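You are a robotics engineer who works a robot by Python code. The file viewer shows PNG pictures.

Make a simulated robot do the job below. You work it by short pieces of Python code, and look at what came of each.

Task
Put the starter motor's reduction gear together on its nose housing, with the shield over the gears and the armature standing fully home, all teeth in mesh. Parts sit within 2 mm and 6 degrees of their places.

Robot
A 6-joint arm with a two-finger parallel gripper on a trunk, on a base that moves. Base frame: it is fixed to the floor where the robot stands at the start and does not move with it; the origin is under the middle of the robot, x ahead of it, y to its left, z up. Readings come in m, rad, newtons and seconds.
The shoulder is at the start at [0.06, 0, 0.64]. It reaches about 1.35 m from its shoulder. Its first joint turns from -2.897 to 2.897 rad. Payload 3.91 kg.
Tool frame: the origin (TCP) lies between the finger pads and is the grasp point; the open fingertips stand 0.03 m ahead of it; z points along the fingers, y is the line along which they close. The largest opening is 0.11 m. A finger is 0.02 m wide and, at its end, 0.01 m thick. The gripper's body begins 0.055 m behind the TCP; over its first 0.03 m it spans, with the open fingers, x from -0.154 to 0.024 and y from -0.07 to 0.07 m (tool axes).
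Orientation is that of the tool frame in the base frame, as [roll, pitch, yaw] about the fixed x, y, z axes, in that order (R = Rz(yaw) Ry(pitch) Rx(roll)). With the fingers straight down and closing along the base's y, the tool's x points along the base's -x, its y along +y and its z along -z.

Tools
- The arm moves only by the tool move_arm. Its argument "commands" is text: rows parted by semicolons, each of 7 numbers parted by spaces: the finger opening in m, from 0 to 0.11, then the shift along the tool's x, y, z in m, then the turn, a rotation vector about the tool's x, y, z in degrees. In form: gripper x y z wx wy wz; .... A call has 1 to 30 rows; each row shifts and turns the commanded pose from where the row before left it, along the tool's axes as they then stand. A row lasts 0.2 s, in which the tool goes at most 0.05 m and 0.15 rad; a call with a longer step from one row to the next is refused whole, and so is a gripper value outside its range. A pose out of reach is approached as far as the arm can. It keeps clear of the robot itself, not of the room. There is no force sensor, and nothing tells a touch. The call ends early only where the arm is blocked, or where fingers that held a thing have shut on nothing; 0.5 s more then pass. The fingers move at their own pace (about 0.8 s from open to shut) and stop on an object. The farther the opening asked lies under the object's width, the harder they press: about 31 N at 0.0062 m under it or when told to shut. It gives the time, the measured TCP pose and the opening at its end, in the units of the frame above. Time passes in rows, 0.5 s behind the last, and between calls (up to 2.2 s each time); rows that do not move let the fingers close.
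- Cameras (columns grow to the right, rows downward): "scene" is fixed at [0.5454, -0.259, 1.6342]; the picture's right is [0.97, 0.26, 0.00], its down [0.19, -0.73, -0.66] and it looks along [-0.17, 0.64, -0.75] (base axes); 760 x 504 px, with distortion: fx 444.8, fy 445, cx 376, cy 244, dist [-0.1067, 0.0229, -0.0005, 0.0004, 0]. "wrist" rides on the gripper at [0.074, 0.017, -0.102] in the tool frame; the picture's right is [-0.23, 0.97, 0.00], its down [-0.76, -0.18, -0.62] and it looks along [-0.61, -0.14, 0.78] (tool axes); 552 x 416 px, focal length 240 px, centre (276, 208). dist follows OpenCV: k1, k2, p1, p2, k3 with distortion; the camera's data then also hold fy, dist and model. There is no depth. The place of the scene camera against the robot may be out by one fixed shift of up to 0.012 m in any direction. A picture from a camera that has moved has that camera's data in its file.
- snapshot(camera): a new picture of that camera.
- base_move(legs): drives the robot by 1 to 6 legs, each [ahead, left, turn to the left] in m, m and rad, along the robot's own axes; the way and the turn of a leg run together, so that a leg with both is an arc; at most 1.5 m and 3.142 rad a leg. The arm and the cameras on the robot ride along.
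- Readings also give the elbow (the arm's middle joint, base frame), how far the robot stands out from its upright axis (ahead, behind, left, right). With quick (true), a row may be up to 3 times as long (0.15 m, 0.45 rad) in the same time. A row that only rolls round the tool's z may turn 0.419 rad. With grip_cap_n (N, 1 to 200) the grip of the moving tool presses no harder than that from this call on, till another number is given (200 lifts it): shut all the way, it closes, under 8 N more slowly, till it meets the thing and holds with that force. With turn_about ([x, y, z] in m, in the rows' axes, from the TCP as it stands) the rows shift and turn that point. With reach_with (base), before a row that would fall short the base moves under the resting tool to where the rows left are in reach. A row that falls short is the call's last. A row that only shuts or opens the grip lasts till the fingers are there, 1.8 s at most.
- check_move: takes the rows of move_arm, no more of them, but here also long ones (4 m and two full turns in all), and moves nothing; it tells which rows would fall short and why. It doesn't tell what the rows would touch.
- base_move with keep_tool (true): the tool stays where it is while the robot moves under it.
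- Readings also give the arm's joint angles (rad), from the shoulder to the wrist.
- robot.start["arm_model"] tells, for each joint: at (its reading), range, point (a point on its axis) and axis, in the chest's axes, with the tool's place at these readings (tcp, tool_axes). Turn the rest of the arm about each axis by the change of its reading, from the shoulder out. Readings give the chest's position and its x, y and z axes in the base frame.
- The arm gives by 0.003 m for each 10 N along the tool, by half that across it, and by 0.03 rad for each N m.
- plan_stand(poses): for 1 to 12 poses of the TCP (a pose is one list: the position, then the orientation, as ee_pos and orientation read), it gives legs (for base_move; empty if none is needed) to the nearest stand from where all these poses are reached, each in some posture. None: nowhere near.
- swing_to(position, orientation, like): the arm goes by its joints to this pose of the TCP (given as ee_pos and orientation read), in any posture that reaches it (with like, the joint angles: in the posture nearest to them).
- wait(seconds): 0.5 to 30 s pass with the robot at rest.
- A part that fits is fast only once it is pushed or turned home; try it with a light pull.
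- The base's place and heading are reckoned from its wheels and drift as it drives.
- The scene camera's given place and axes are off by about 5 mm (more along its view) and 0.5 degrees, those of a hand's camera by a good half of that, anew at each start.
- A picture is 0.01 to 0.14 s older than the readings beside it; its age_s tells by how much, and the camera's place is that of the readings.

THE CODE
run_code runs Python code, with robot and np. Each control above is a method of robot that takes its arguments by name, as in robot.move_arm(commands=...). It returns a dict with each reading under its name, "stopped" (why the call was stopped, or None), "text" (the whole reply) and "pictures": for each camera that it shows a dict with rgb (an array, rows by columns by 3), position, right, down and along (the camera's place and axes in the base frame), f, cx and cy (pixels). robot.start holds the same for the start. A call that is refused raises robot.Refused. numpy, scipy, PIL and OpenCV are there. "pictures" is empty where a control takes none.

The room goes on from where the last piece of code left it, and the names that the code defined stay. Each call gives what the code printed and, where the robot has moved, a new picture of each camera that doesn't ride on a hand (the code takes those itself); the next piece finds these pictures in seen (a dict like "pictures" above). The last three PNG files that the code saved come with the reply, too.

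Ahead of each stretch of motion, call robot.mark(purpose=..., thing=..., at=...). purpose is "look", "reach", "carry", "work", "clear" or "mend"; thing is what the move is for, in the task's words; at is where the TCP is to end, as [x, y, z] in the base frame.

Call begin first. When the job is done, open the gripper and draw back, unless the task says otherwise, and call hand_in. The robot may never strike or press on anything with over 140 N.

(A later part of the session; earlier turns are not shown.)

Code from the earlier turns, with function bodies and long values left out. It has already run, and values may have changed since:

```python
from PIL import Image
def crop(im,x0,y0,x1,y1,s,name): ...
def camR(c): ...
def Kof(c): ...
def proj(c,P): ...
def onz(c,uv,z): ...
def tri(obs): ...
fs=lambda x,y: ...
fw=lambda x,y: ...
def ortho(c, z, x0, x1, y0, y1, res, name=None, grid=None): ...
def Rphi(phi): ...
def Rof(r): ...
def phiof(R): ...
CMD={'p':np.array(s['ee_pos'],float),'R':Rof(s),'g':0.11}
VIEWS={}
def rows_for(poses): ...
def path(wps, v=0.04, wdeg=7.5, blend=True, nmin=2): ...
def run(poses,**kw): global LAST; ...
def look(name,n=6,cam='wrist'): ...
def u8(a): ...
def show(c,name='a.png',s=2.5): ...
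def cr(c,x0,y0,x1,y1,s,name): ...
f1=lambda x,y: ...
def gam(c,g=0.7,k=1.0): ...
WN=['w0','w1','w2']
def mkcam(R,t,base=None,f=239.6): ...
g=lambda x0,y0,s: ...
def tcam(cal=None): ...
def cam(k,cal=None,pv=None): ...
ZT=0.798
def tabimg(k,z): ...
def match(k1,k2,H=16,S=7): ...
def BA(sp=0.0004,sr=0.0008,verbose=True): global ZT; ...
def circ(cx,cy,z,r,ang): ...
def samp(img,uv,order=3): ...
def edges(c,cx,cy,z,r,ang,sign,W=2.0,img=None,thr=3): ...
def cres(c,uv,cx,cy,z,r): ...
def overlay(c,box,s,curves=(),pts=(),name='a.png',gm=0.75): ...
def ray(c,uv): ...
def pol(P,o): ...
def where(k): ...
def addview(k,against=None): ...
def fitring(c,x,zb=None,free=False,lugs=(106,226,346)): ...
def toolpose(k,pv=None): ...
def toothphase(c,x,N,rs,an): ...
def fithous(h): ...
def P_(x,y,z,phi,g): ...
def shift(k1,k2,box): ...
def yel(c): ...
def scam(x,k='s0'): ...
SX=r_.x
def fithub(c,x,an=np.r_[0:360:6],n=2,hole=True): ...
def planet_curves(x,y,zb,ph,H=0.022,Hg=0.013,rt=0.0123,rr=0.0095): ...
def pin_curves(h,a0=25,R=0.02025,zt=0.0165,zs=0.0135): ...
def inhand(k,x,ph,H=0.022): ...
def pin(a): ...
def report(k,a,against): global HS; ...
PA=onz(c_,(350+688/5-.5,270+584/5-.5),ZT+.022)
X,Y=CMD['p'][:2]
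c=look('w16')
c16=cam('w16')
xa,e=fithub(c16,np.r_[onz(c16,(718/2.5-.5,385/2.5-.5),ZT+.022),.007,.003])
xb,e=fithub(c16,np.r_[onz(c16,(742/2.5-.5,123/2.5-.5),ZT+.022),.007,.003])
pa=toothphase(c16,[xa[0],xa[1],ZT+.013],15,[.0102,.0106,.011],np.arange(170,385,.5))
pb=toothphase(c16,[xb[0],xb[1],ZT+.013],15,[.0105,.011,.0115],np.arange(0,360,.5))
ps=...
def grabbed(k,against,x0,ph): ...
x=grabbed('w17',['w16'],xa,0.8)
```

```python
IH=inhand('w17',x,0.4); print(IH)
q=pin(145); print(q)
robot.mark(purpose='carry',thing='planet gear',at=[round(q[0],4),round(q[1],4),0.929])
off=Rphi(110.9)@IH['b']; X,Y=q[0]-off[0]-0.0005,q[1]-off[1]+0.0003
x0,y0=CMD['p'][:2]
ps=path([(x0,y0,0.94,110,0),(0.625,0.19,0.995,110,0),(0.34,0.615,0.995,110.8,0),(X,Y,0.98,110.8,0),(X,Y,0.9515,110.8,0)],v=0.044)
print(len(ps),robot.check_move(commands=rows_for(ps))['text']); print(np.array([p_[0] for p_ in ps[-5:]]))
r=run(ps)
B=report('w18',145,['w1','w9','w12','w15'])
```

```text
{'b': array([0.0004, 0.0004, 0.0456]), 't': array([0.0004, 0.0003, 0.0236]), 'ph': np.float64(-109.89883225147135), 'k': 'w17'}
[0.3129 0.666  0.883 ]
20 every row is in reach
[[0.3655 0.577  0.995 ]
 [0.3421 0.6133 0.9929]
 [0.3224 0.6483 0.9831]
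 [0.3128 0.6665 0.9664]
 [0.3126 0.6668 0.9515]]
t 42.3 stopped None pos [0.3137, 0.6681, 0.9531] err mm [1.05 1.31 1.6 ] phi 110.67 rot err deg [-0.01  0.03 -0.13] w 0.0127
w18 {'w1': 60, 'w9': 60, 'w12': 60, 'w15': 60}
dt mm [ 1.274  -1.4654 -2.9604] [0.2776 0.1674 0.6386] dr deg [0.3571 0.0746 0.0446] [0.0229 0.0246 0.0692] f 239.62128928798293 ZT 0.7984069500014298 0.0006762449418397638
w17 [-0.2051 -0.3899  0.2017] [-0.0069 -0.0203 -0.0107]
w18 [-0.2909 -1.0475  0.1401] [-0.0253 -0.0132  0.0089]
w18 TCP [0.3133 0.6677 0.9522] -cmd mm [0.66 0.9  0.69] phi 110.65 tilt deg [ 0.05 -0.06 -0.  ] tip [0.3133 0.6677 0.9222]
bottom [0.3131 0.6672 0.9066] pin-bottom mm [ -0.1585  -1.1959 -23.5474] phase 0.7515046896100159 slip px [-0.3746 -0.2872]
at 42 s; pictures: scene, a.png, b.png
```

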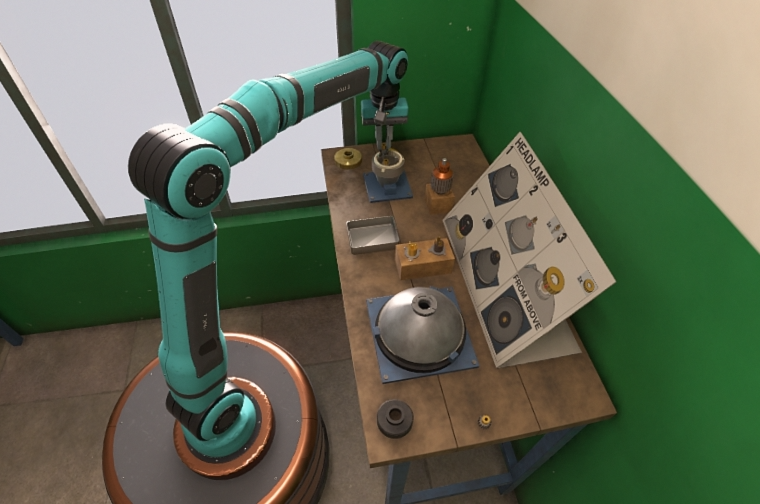

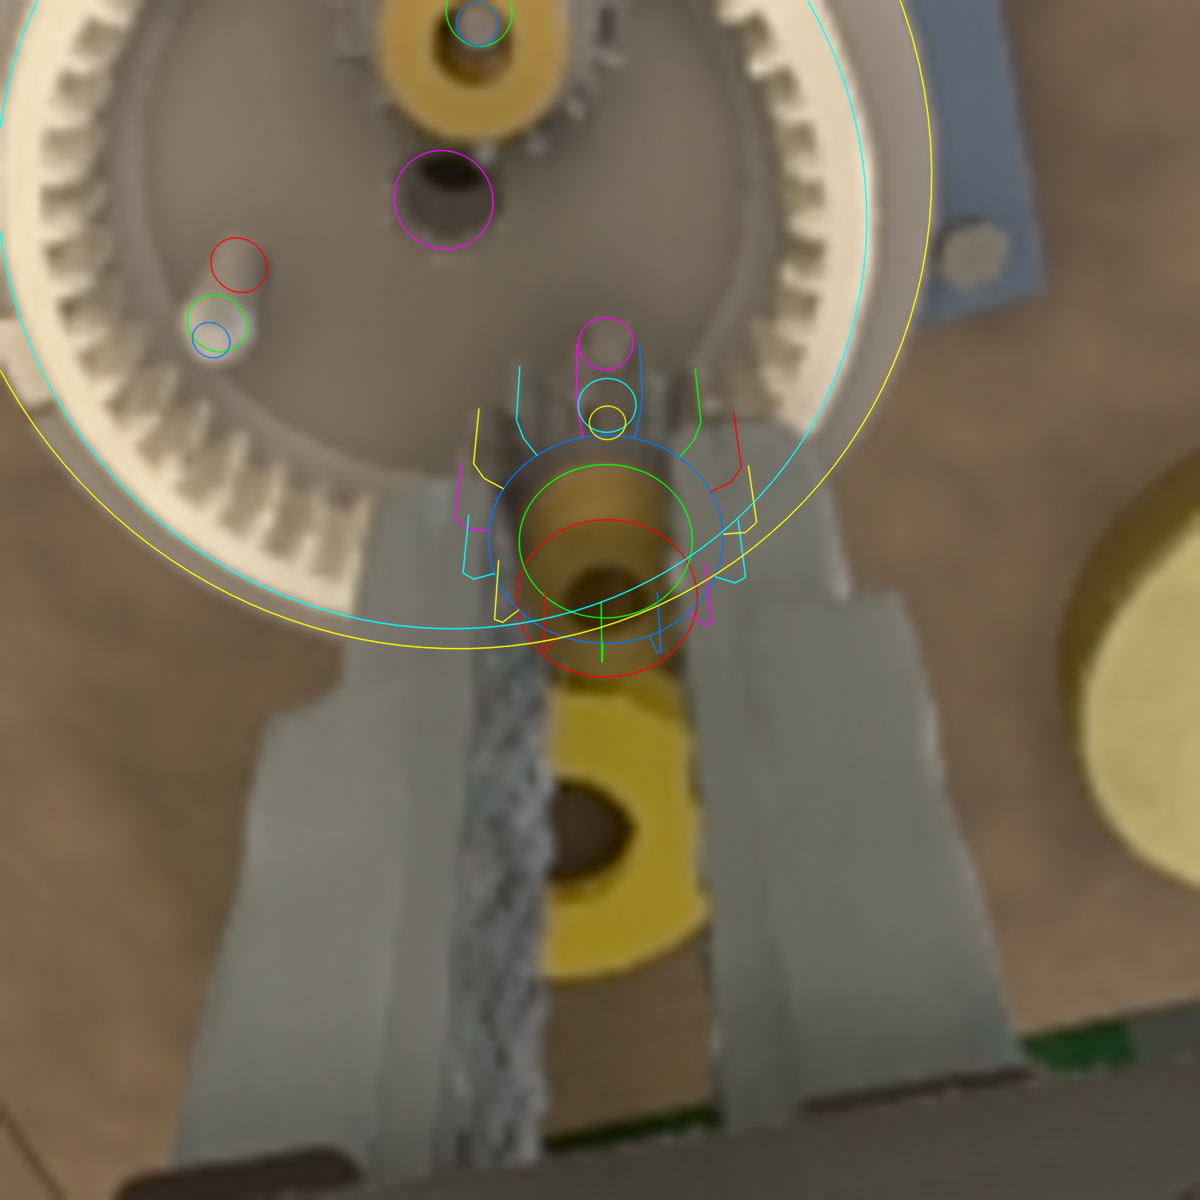

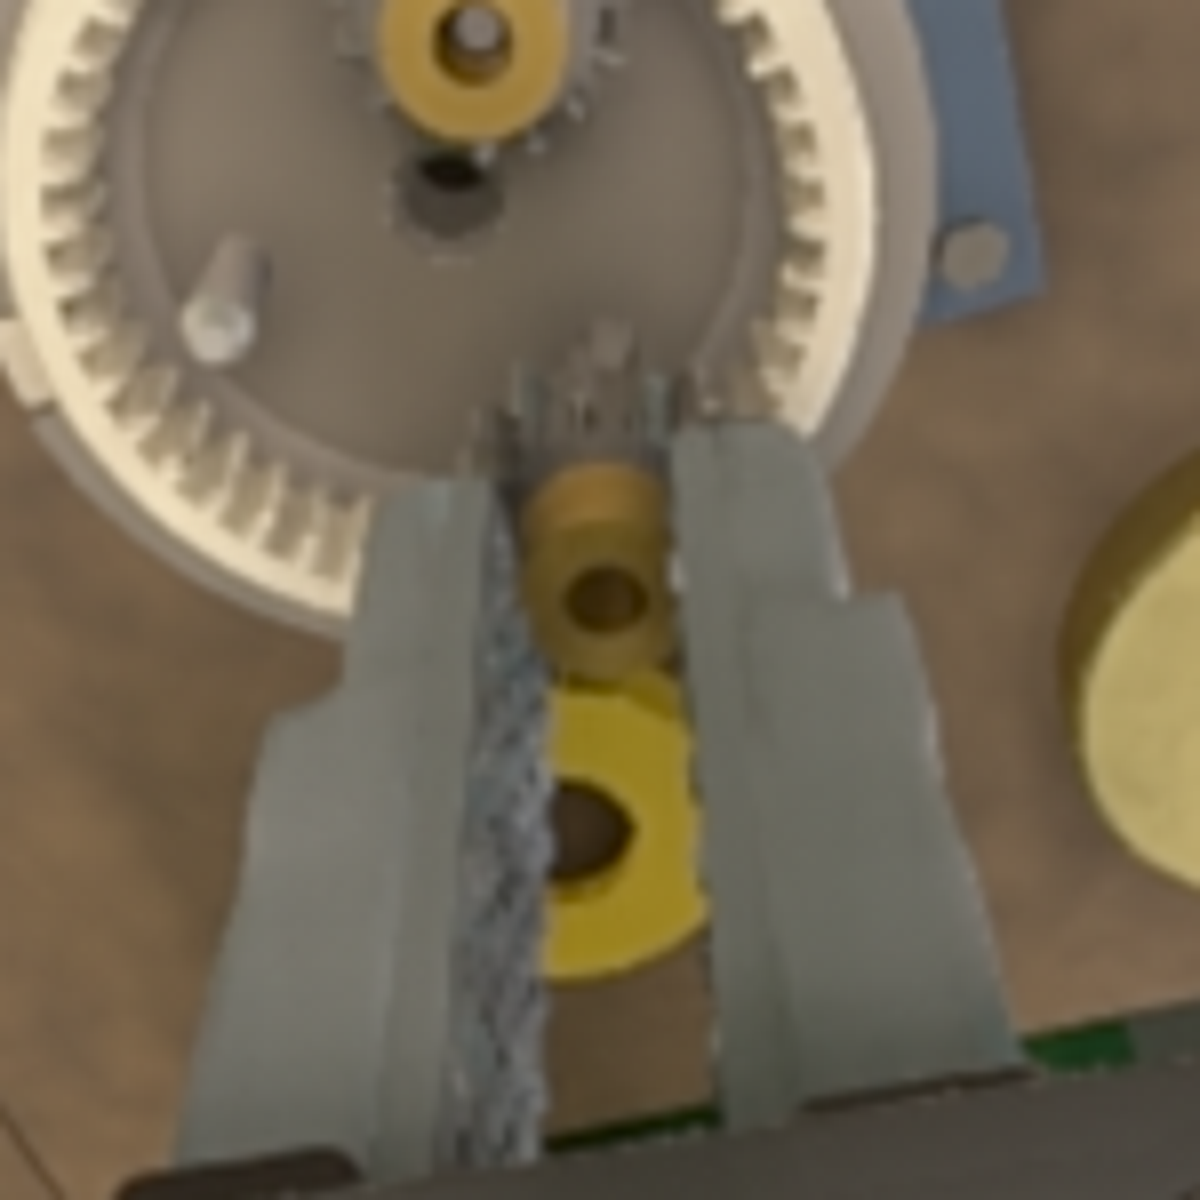

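```python
X,Y=CMD['p'][0]-0.0001,CMD['p'][1]-0.0009
r=run([P_(X,Y,z,110.9,0) for z in (0.948,0.9445,0.941,0.9375)])
B=report('w19',145,['w15','w18'])
if B[2]<0.8945:
    d=np.clip((pin(145)-B)[:2],-.0004,.0004)*.7; X+=d[0]; Y+=d[1]
    r=run([P_(X,Y,z,110.9,0) for z in (0.934,0.930,0.927,0.9255)])
    B=report('w20',145,['w18','w19'])
```

```text
t 43.7 stopped None pos [0.3139, 0.6676, 0.9386] err mm [1.35 1.71 1.1 ] phi 111.19 rot err deg [0.04 0.05 0.29] w 0.0127
w19 {'w15': 60, 'w18': 60}
dt mm [ 1.2885 -1.4411 -2.9881] [0.2775 0.1665 0.6399] dr deg [0.3581 0.0743 0.0555] [0.0227 0.0244 0.0694] f 239.6160661209468 ZT 0.798444534208582 0.0006750459266025497
w18 [-0.2662 -0.998   0.1592] [-0.026  -0.006   0.0136]
w19 [-0.1474 -0.8431  0.1027] [ 0.0016 -0.0232 -0.0296]
w19 TCP [0.3128 0.6664 0.9386] -cmd mm [0.21 0.53 1.14] phi 111.16 tilt deg [ 0.06 -0.03 -0.  ] tip [0.3128 0.6665 0.9086]
bottom [0.3125 0.666  0.893 ] pin-bottom mm [ 0.4065  0.1011 -9.9396] phase 1.2614152135419658 slip px [-0.3494 -0.2268]
t 44.6 stopped None pos [0.3126, 0.666, 0.9298] err mm [-0.23  0.03  4.3 ] phi 111.19 rot err deg [0.09 0.07 0.29] w 0.0127
w20 {'w18': 60, 'w19': 60}
dt mm [ 1.2851 -1.4446 -2.9836] [0.2766 0.1653 0.6386] dr deg [0.3598 0.0752 0.0539] [0.0226 0.0241 0.0686] f 239.60792968169775 ZT 0.7984337032123788 0.0006732766595801121
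w19 [-0.1572 -0.8915  0.1558] [ 0.0021 -0.0139 -0.0244]
w20 [ 0.3405  0.2011 -0.246 ] [-0.0015 -0.0475  0.0027]
w20 TCP [0.3129 0.6666 0.9291] -cmd mm [0.07 0.64 3.62] phi 111.17 tilt deg [ 0.09  0.01 -0.  ] tip [0.3129 0.6666 0.8991]
bottom [0.3127 0.6662 0.8835] pin-bottom mm [ 0.2876 -0.1064 -0.4581] phase 1.2722335803454143 slip px [-0.5219  0.3642]
at 45 s; pictures: scene, a.png, b.png
```

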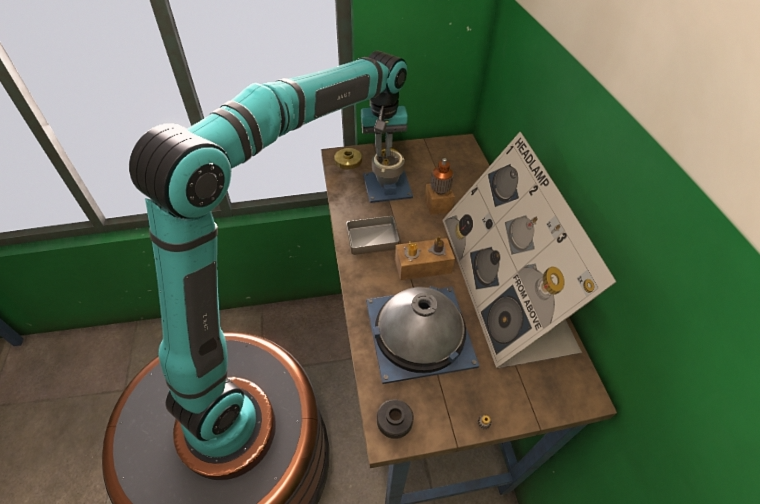

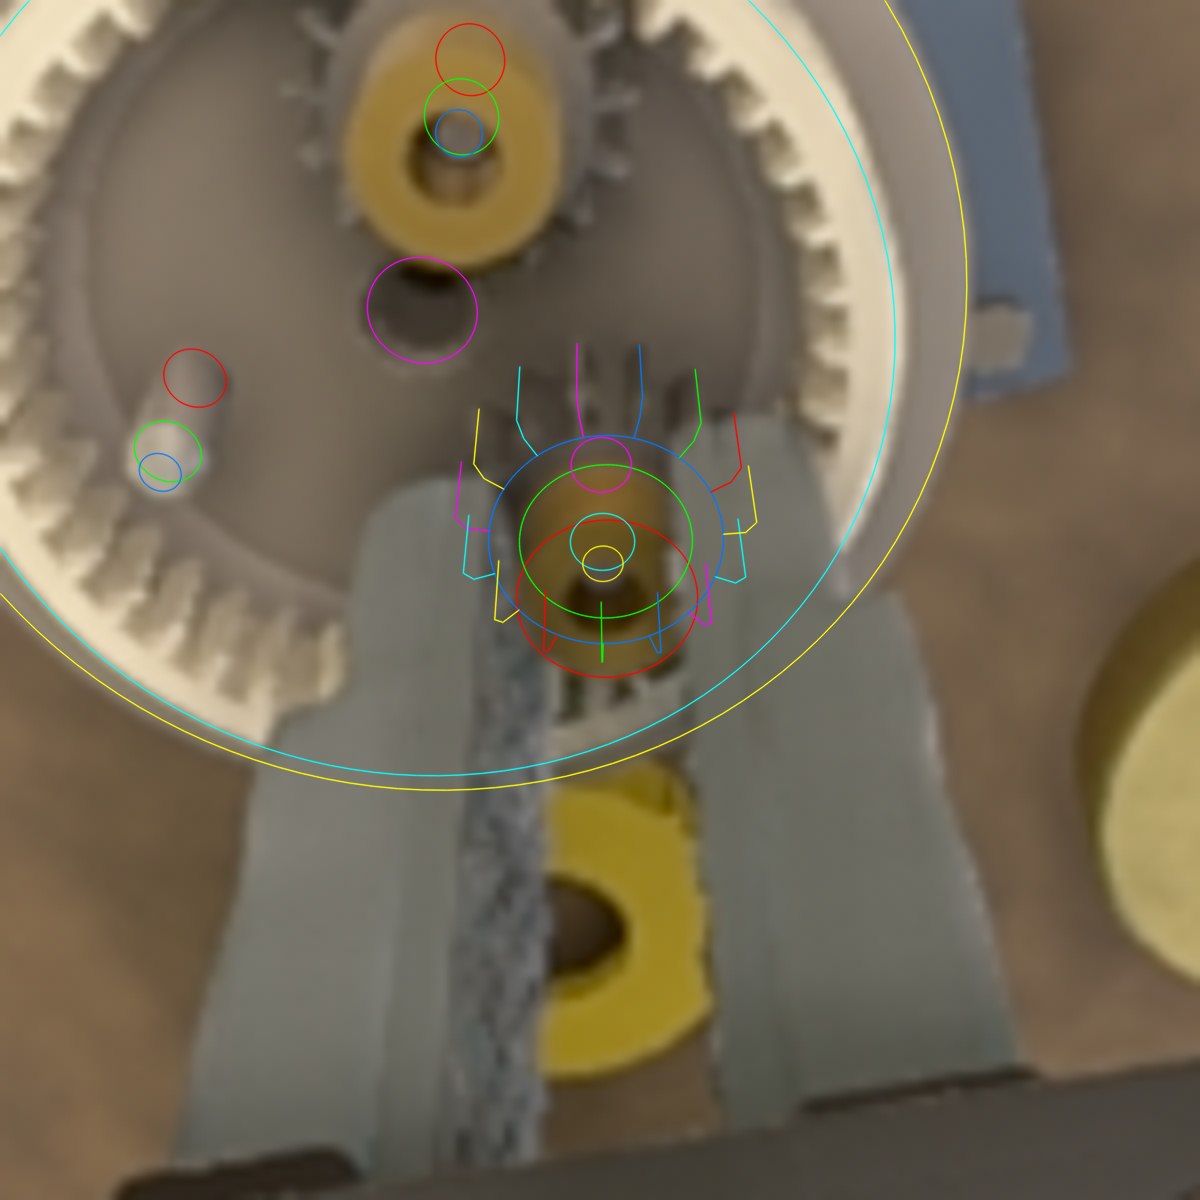

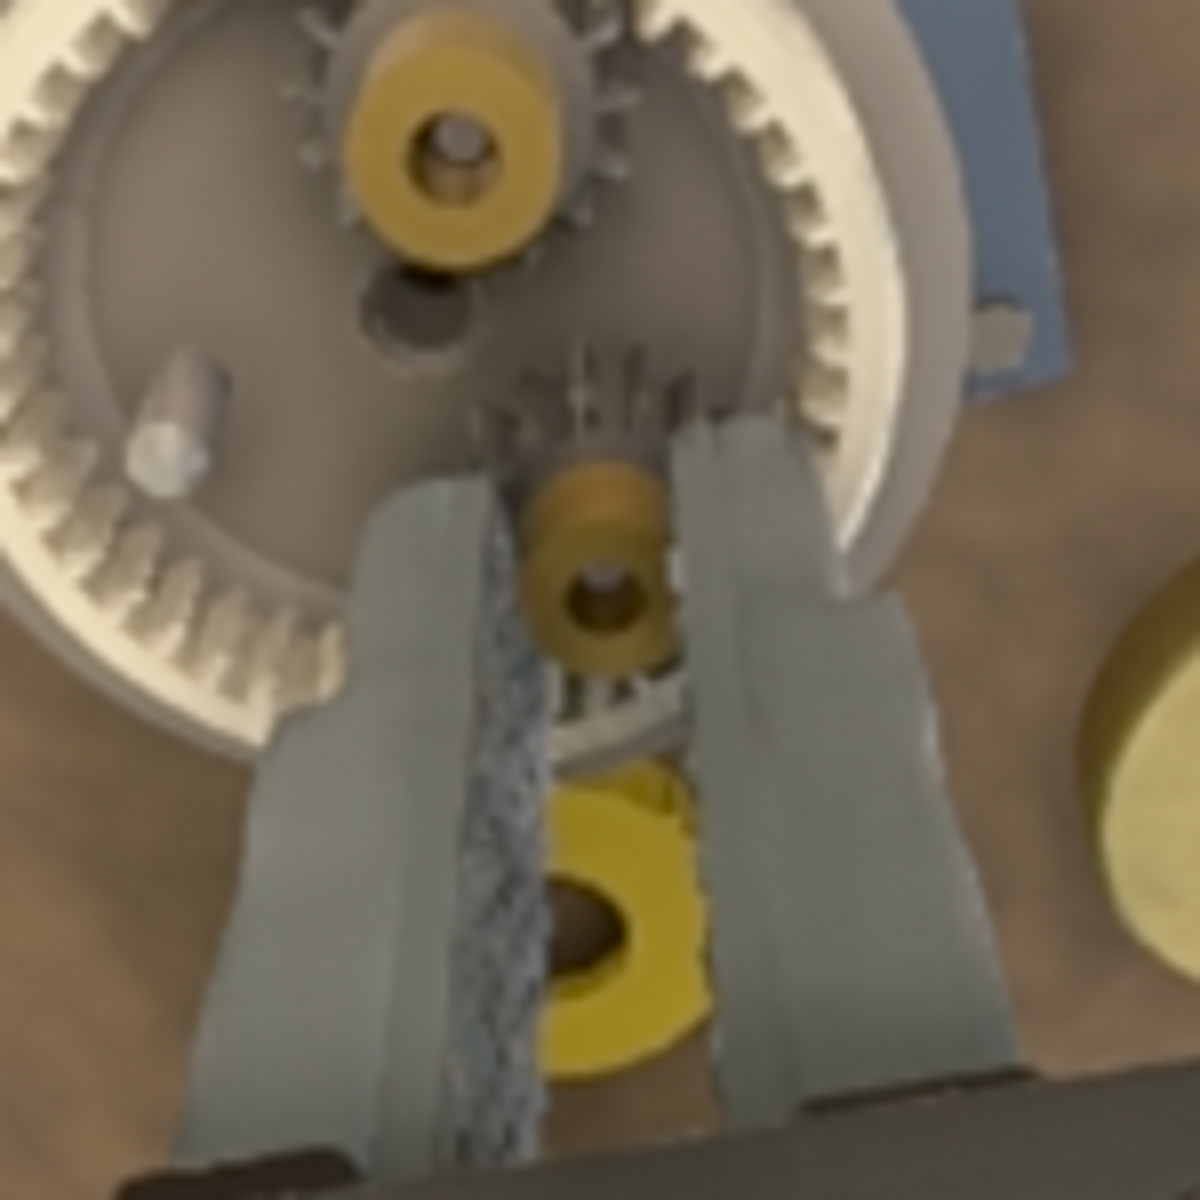

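```python
X,Y=CMD['p'][:2]
robot.mark(purpose='clear',thing='planet gear',at=[round(X,4),round(Y,4),0.965])
r=run([P_(X,Y,0.9275,110.9,0),P_(X,Y,0.9275,110.9,0.023),P_(X,Y,0.94,110.9,0.023),P_(X,Y,0.965,110.9,0.034)])
look('w21')
xb,e=fithub(cam('w16'),np.r_[xb[:2],ZT+.022,.007,.003]); print(xb)
robot.mark(purpose='reach',thing='planet gear',at=[round(xb[0],4),round(xb[1],4),0.845])
X,Y=xb[0]-0.0002,xb[1]-0.0003
ps=path([(0.335,0.62,0.99,110.9,0.034),(0.625,0.13,0.985,108,0.034),(X,Y,0.945,108,0.034),(X,Y,0.872,108,0.034)],v=0.047)
print(len(ps),robot.check_move(commands=rows_for(ps))['text'])
r=run(ps)
c=look('w22'); addview('w21',['w15','w18']); addview('w22',['w16','w17']); BA(0.0006,0.001,False); where('w22'); show(gam(c),'a.png'); cr(gam(VIEWS['w21']),190,40,345,195,7,'c.png')
c22=cam('w22'); xb,e=fithub(c22,np.r_[xb[:2],ZT+.022,.007,.003]); print(xb*1e3,e)
pb=toothphase(c22,[xb[0],xb[1],ZT+.013],15,[.0102,.0106,.011],np.arange(170,385,.5)); print(pb)
overlay(c22,(245,115,320,190),12,planet_curves(xb[0],xb[1],ZT,8.8),name='b.png');
```

```text
t 46.1 stopped None pos [0.3133, 0.6642, 0.9659] err mm [ 0.47 -1.77  0.9 ] phi 111.30 rot err deg [-0.05  0.14  0.4 ] w 0.0337
[0.6642 0.0596 0.8204 0.007  0.0029]
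19 every row is in reach
t 50.4 stopped None pos [0.6647, 0.0606, 0.873] err mm [0.75 1.32 1.  ] phi 108.04 rot err deg [-0.03  0.09  0.04] w 0.0337
w21 {'w15': 60, 'w18': 60}
w22 {'w16': 60, 'w17': 60}
dt mm [ 1.2743 -1.4537 -2.9594] [0.276  0.1645 0.6374] dr deg [0.357  0.0728 0.0521] [0.0222 0.0239 0.0676] f 239.59304881726717 ZT 0.7983943358388232 0.0006715871004482562
w21 [-0.2667  0.3663 -0.1923] [-0.0213  0.0121 -0.0377]
w22 [0.1401 0.437  0.0234] [ 0.0386 -0.0136  0.0012]
w22 TCP [0.6649 0.0606 0.8735] -cmd mm [0.97 1.35 1.46] phi 108.15 tilt deg [0.08 0.06 0.  ] tip [0.6649 0.0607 0.8435]
[664.1138  59.2601 820.3943   7.1669   2.8958] 0.13042231182200256
(np.float64(8.079360033748104), np.float64(7.14848291243425))
at 50 s; pictures: scene, a.png, c.png, b.png
```

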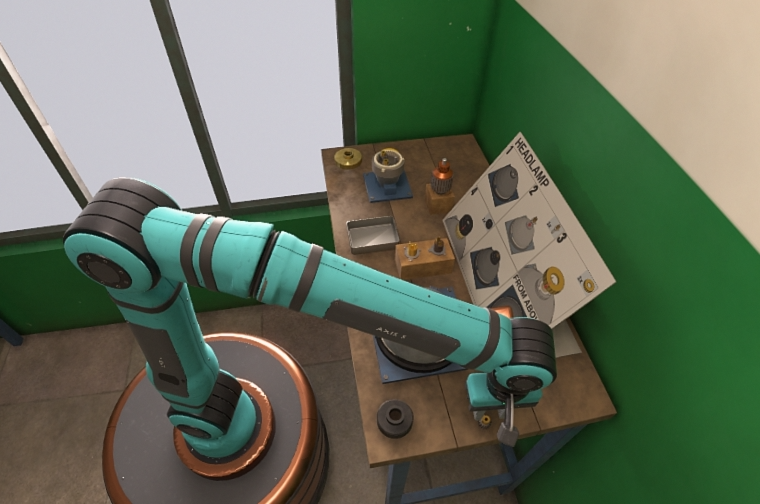

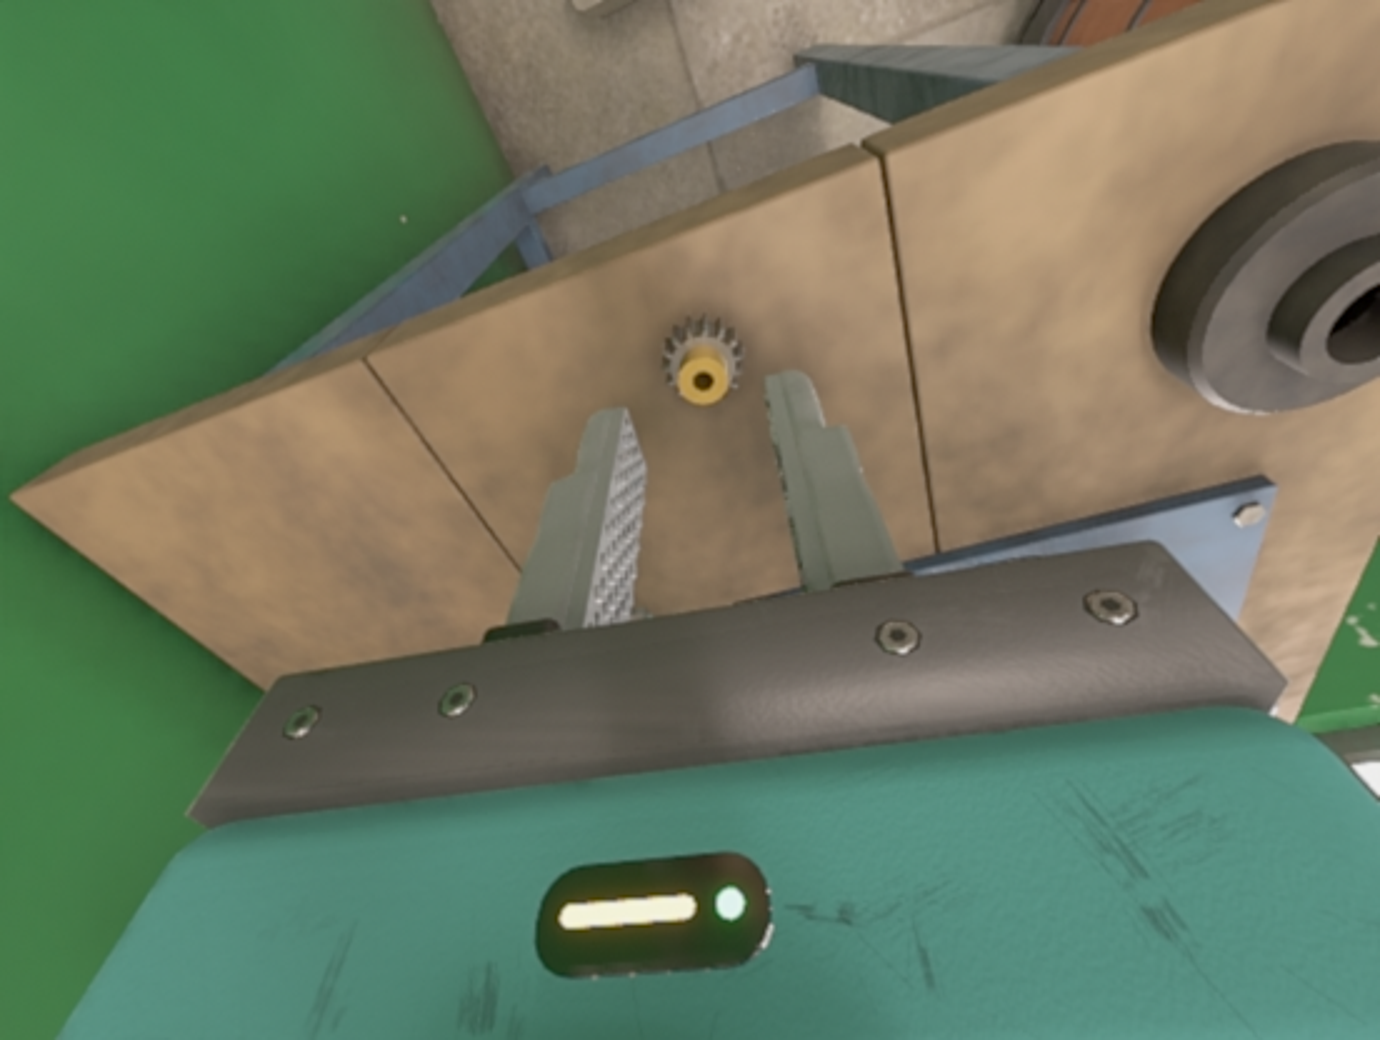

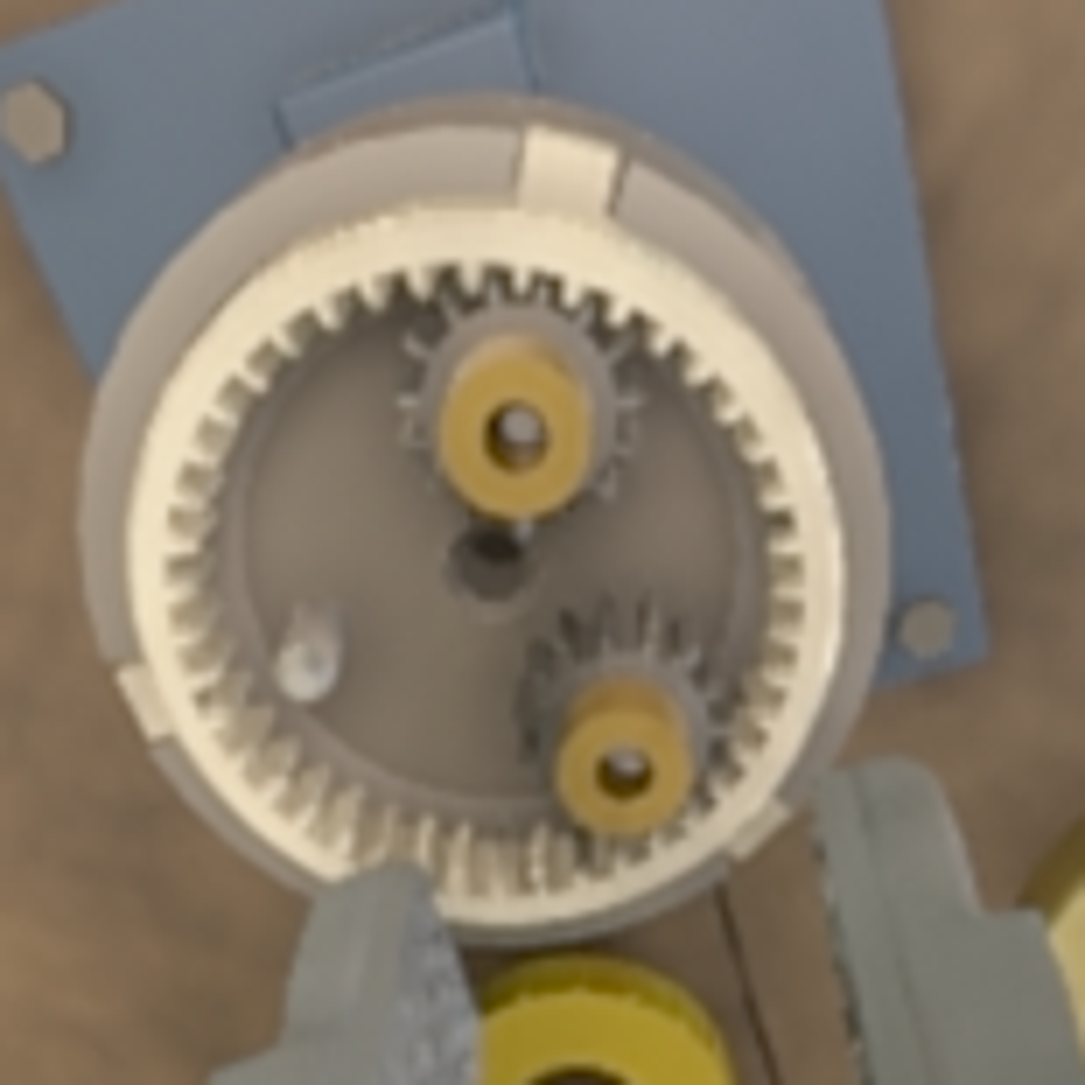

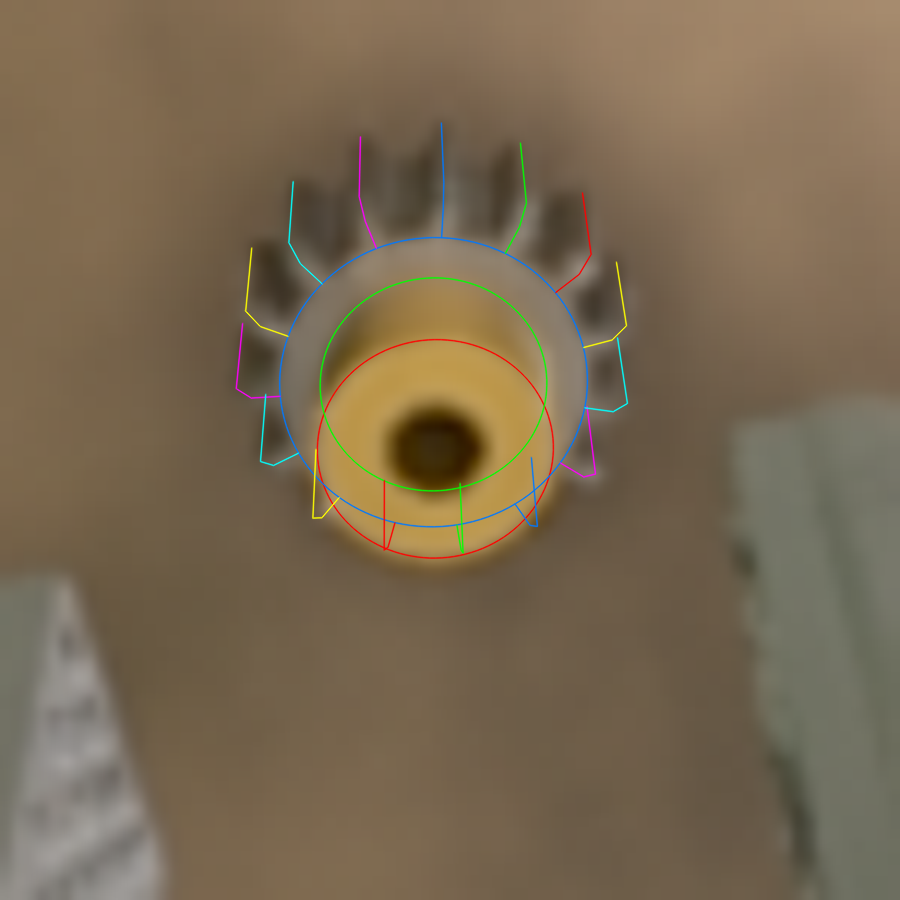

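```python
X,Y=0.6637,0.0584
ps=[P_(X,Y,0.866,108,0.032),P_(X,Y,0.856,108,0.027),P_(X,Y,0.848,108,0.027),P_(X,Y,0.8435,108,0.027),P_(X,Y,0.8435,108,0)]
r=run(ps,grip_cap_n=20)
x=grabbed('w23',['w16','w22'],xb,8.4)
```

```text
t 53.0 stopped None pos [0.6642, 0.0593, 0.8451] err mm [0.5 0.9 1.6] phi 108.09 rot err deg [ 0.1  -0.3   0.09] w 0.0128
w23 {'w16': 60, 'w22': 60}
dt mm [ 1.2757 -1.4547 -2.9654] [0.276  0.1645 0.6376] dr deg [0.3553 0.0733 0.0524] [0.022  0.0237 0.0675] f 239.59824644517556 ZT 0.7983998778638992 0.0006711674670360182
w22 [0.0777 0.4849 0.0081] [ 0.0384 -0.0317 -0.0212]
w23 [ 0.0909 -0.0781  0.0463] [-0.0335  0.0565  0.061 ]
w23 TCP [0.664  0.0589 0.8445] -cmd mm [0.29 0.54 0.96] phi 108.12 tilt deg [ 0.09 -0.27 -0.  ] tip [0.6641 0.059  0.8145]
[663.7176  59.268  820.3999   7.1098   2.9977] 0.08821571093402765
(np.float64(6.396557739054168), np.float64(4.006842196013692))
at 53 s; pictures: scene, a.png
```

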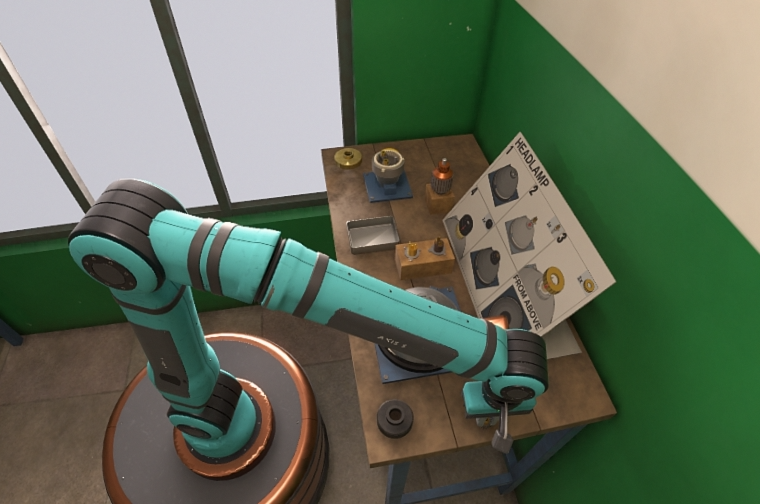

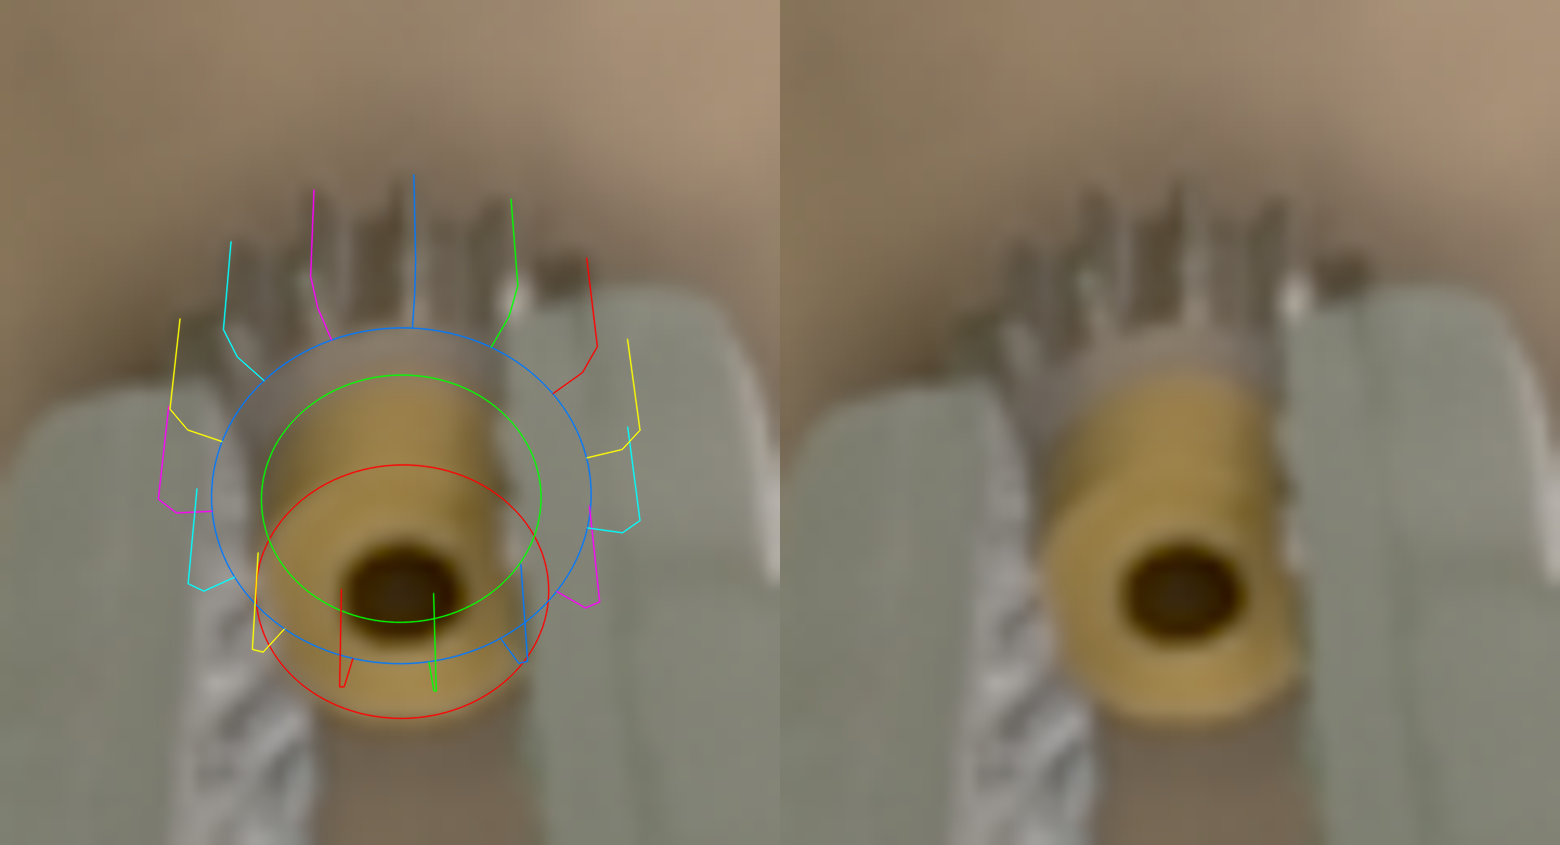

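```python
IH=inhand('w23',x,8.5); print(IH)
q=pin(25); print(q)
robot.mark(purpose='carry',thing='planet gear',at=[round(q[0],4),round(q[1],4),0.929])
off=Rphi(100.6)@IH['b']; X,Y=q[0]-off[0]-0.0005,q[1]-off[1]-0.0007
x0,y0=CMD['p'][:2]
ps=path([(x0,y0,0.94,108,0),(0.63,0.125,0.995,107,0),(0.372,0.612,0.995,100.7,0),(X,Y,0.982,100.7,0),(X,Y,0.952,100.7,0)],v=0.044)
print(len(ps),robot.check_move(commands=rows_for(ps))['text']); print(np.array([p_[0] for p_ in ps[-5:]]))
r=run(ps)
B=report('w24',25,['w1','w9','w12','w15'])
```

```text
{'b': array([-0.0004,  0.0004,  0.0461]), 't': array([-0.0004,  0.0003,  0.0241]), 'ph': np.float64(-99.6199287139593), 'k': 'w23'}
[0.3479 0.663  0.883 ]
21 every row is in reach
[[0.3938 0.5709 0.995 ]
 [0.374  0.6089 0.9932]
 [0.3563 0.6444 0.9839]
 [0.3478 0.662  0.9671]
 [0.3478 0.662  0.952 ]]
t 57.7 stopped None pos [0.3472, 0.6618, 0.9512] err mm [-0.63 -0.2  -0.8 ] phi 100.99 rot err deg [ 0.03 -0.15  0.29] w 0.0128
w24 {'w1': 60, 'w9': 60, 'w12': 60, 'w15': 60}
dt mm [ 1.2679 -1.4518 -2.9607] [0.274  0.1638 0.6361] dr deg [0.3576 0.0758 0.0546] [0.0218 0.0231 0.0675] f 239.61168546810262 ZT 0.7983582916672979 0.0006695863673484314
w23 [ 0.0903 -0.0836  0.0436] [-0.033   0.057   0.0607]
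w24 [0.5237 0.0903 0.8586] [-0.0314 -0.006  -0.0688]
w24 TCP [0.3474 0.662  0.9525] -cmd mm [-0.41 -0.02  0.5 ] phi 100.94 tilt deg [ 0.02 -0.25  0.  ] tip [0.3476 0.662  0.9225]
bottom [0.3472 0.6623 0.9064] pin-bottom mm [  0.6835   0.696  -23.4305] phase 1.3223772487392296 slip px [-0.14    0.0431]
at 58 s; pictures: scene, a.png, b.png
```

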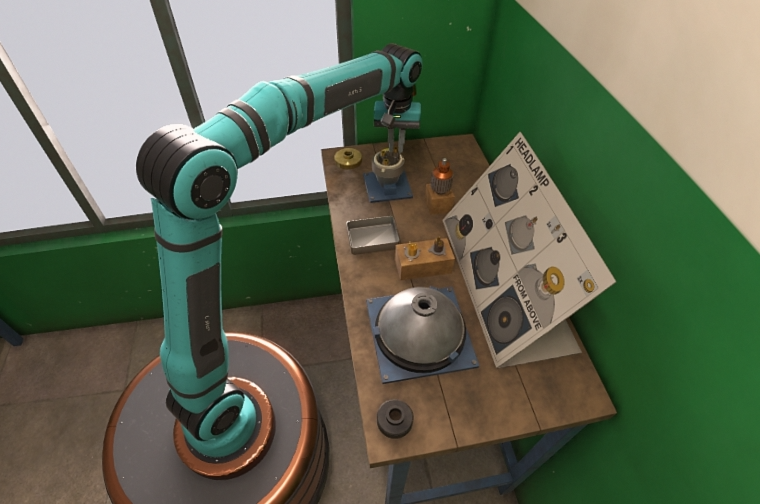

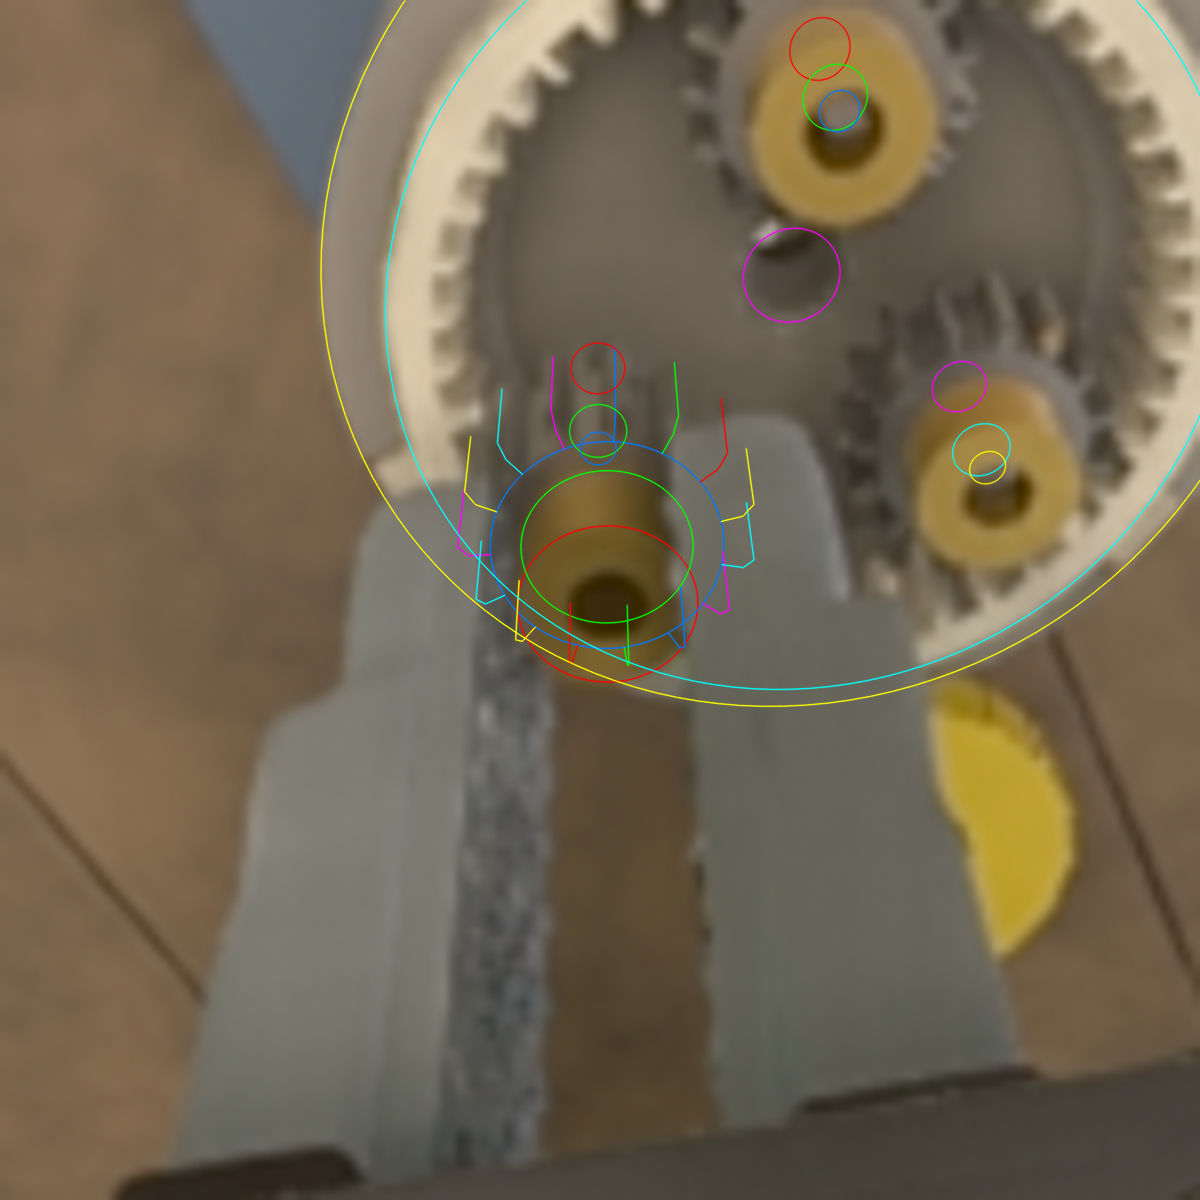

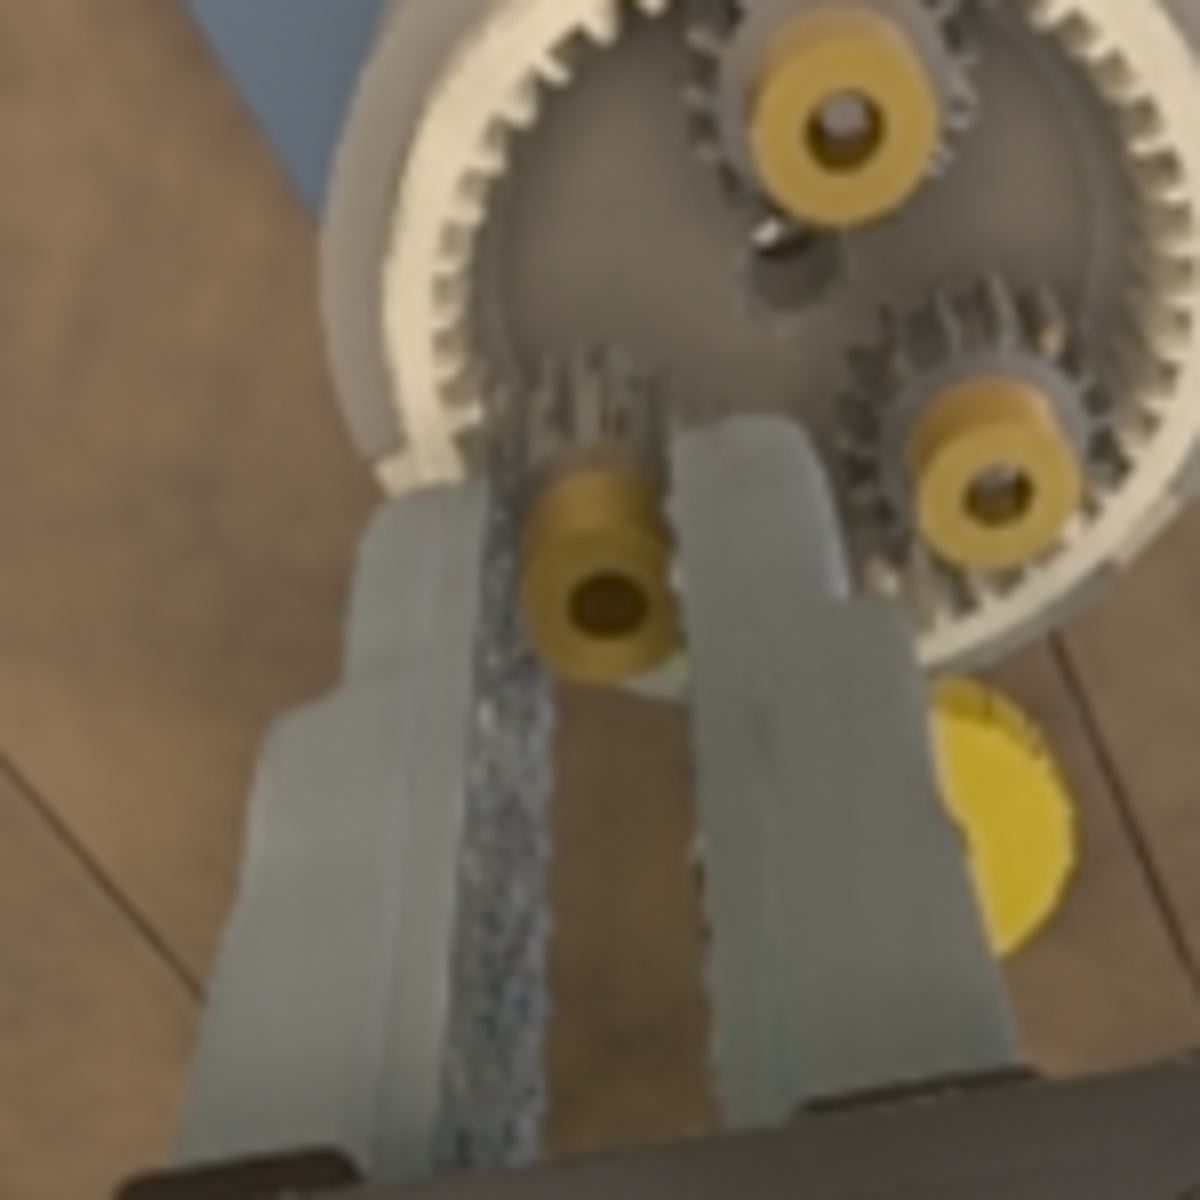

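```python
X,Y=CMD['p'][0]+0.0006,CMD['p'][1]+0.0006
r=run([P_(X,Y,z,100.5,0) for z in (0.9485,0.945,0.9415,0.938)])
B=report('w25',25,['w15','w24'])
if B[2]<0.8945:
    d=np.clip((pin(25)-B)[:2],-.0004,.0004)*.7; X+=d[0]; Y+=d[1]
    r=run([P_(X,Y,z,100.5,0) for z in (0.9345,0.9305,0.9275,0.926)])
    B=report('w26',25,['w24','w25'])
o=[ortho(gam(c),ZT+.015,0.12,0.25,0.67,0.80,0.0003,None,0.02) for c in (scam(SX),cam('w0'),cam('w9'),cam('w21'),cam('w15'),cam('w24'))]
Image.fromarray(np.vstack([np.hstack(o[:3]),np.hstack(o[3:])])).save('c.png')
```

```text
t 58.9 stopped None pos [0.3491, 0.6633, 0.9386] err mm [0.67 0.7  0.6 ] phi 100.99 rot err deg [ 0.03 -0.15  0.49] w 0.0128
w25 {'w15': 60, 'w24': 60}
dt mm [ 1.2857 -1.4427 -2.9779] [0.2736 0.1638 0.6364] dr deg [0.3584 0.0737 0.059 ] [0.0216 0.023  0.0677] f 239.61065386679218 ZT 0.7983867065505348 0.0006685824409486463
w24 [0.5249 0.1272 0.8933] [-0.0365  0.001  -0.0661]
w25 [ 0.1796 -0.8966 -0.046 ] [ 0.0341 -0.0323 -0.0105]
w25 TCP [0.3482 0.6628 0.9384] -cmd mm [-0.2   0.18  0.4 ] phi 100.96 tilt deg [ 0.01 -0.26  0.  ] tip [0.3484 0.6628 0.9084]
bottom [0.348  0.6631 0.8923] pin-bottom mm [-0.1296 -0.0752 -9.3203] phase 1.3419040537239226 slip px [-0.1354  0.0356]
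t 59.9 stopped None pos [0.3476, 0.6635, 0.9299] err mm [-0.74  0.95  3.9 ] phi 100.99 rot err deg [ 0.16 -0.24  0.49] w 0.0128
w26 {'w24': 60, 'w25': 60}
dt mm [ 1.2906 -1.4406 -2.9857] [0.2731 0.1637 0.6362] dr deg [0.3583 0.0738 0.061 ] [0.0215 0.0228 0.0677] f 239.61386274289978 ZT 0.7984089158554671 0.0006672770616126044
w25 [ 0.155  -0.868  -0.0346] [ 0.033  -0.035  -0.0131]
w26 [ 0.283  -0.3948 -0.2562] [-0.0002  0.0011  0.0238]
w26 TCP [0.3481 0.6629 0.9294] -cmd mm [-0.27  0.39  3.41] phi 100.99 tilt deg [ 0.16 -0.25 -0.  ] tip [0.3482 0.663  0.8994]
bottom [0.3478 0.6634 0.8834] pin-bottom mm [ 0.0225 -0.3369 -0.3276] phase 1.3663443574239267 slip px [-0.3232  0.4954]
at 60 s; pictures: scene, a.png, b.png, c.png
```

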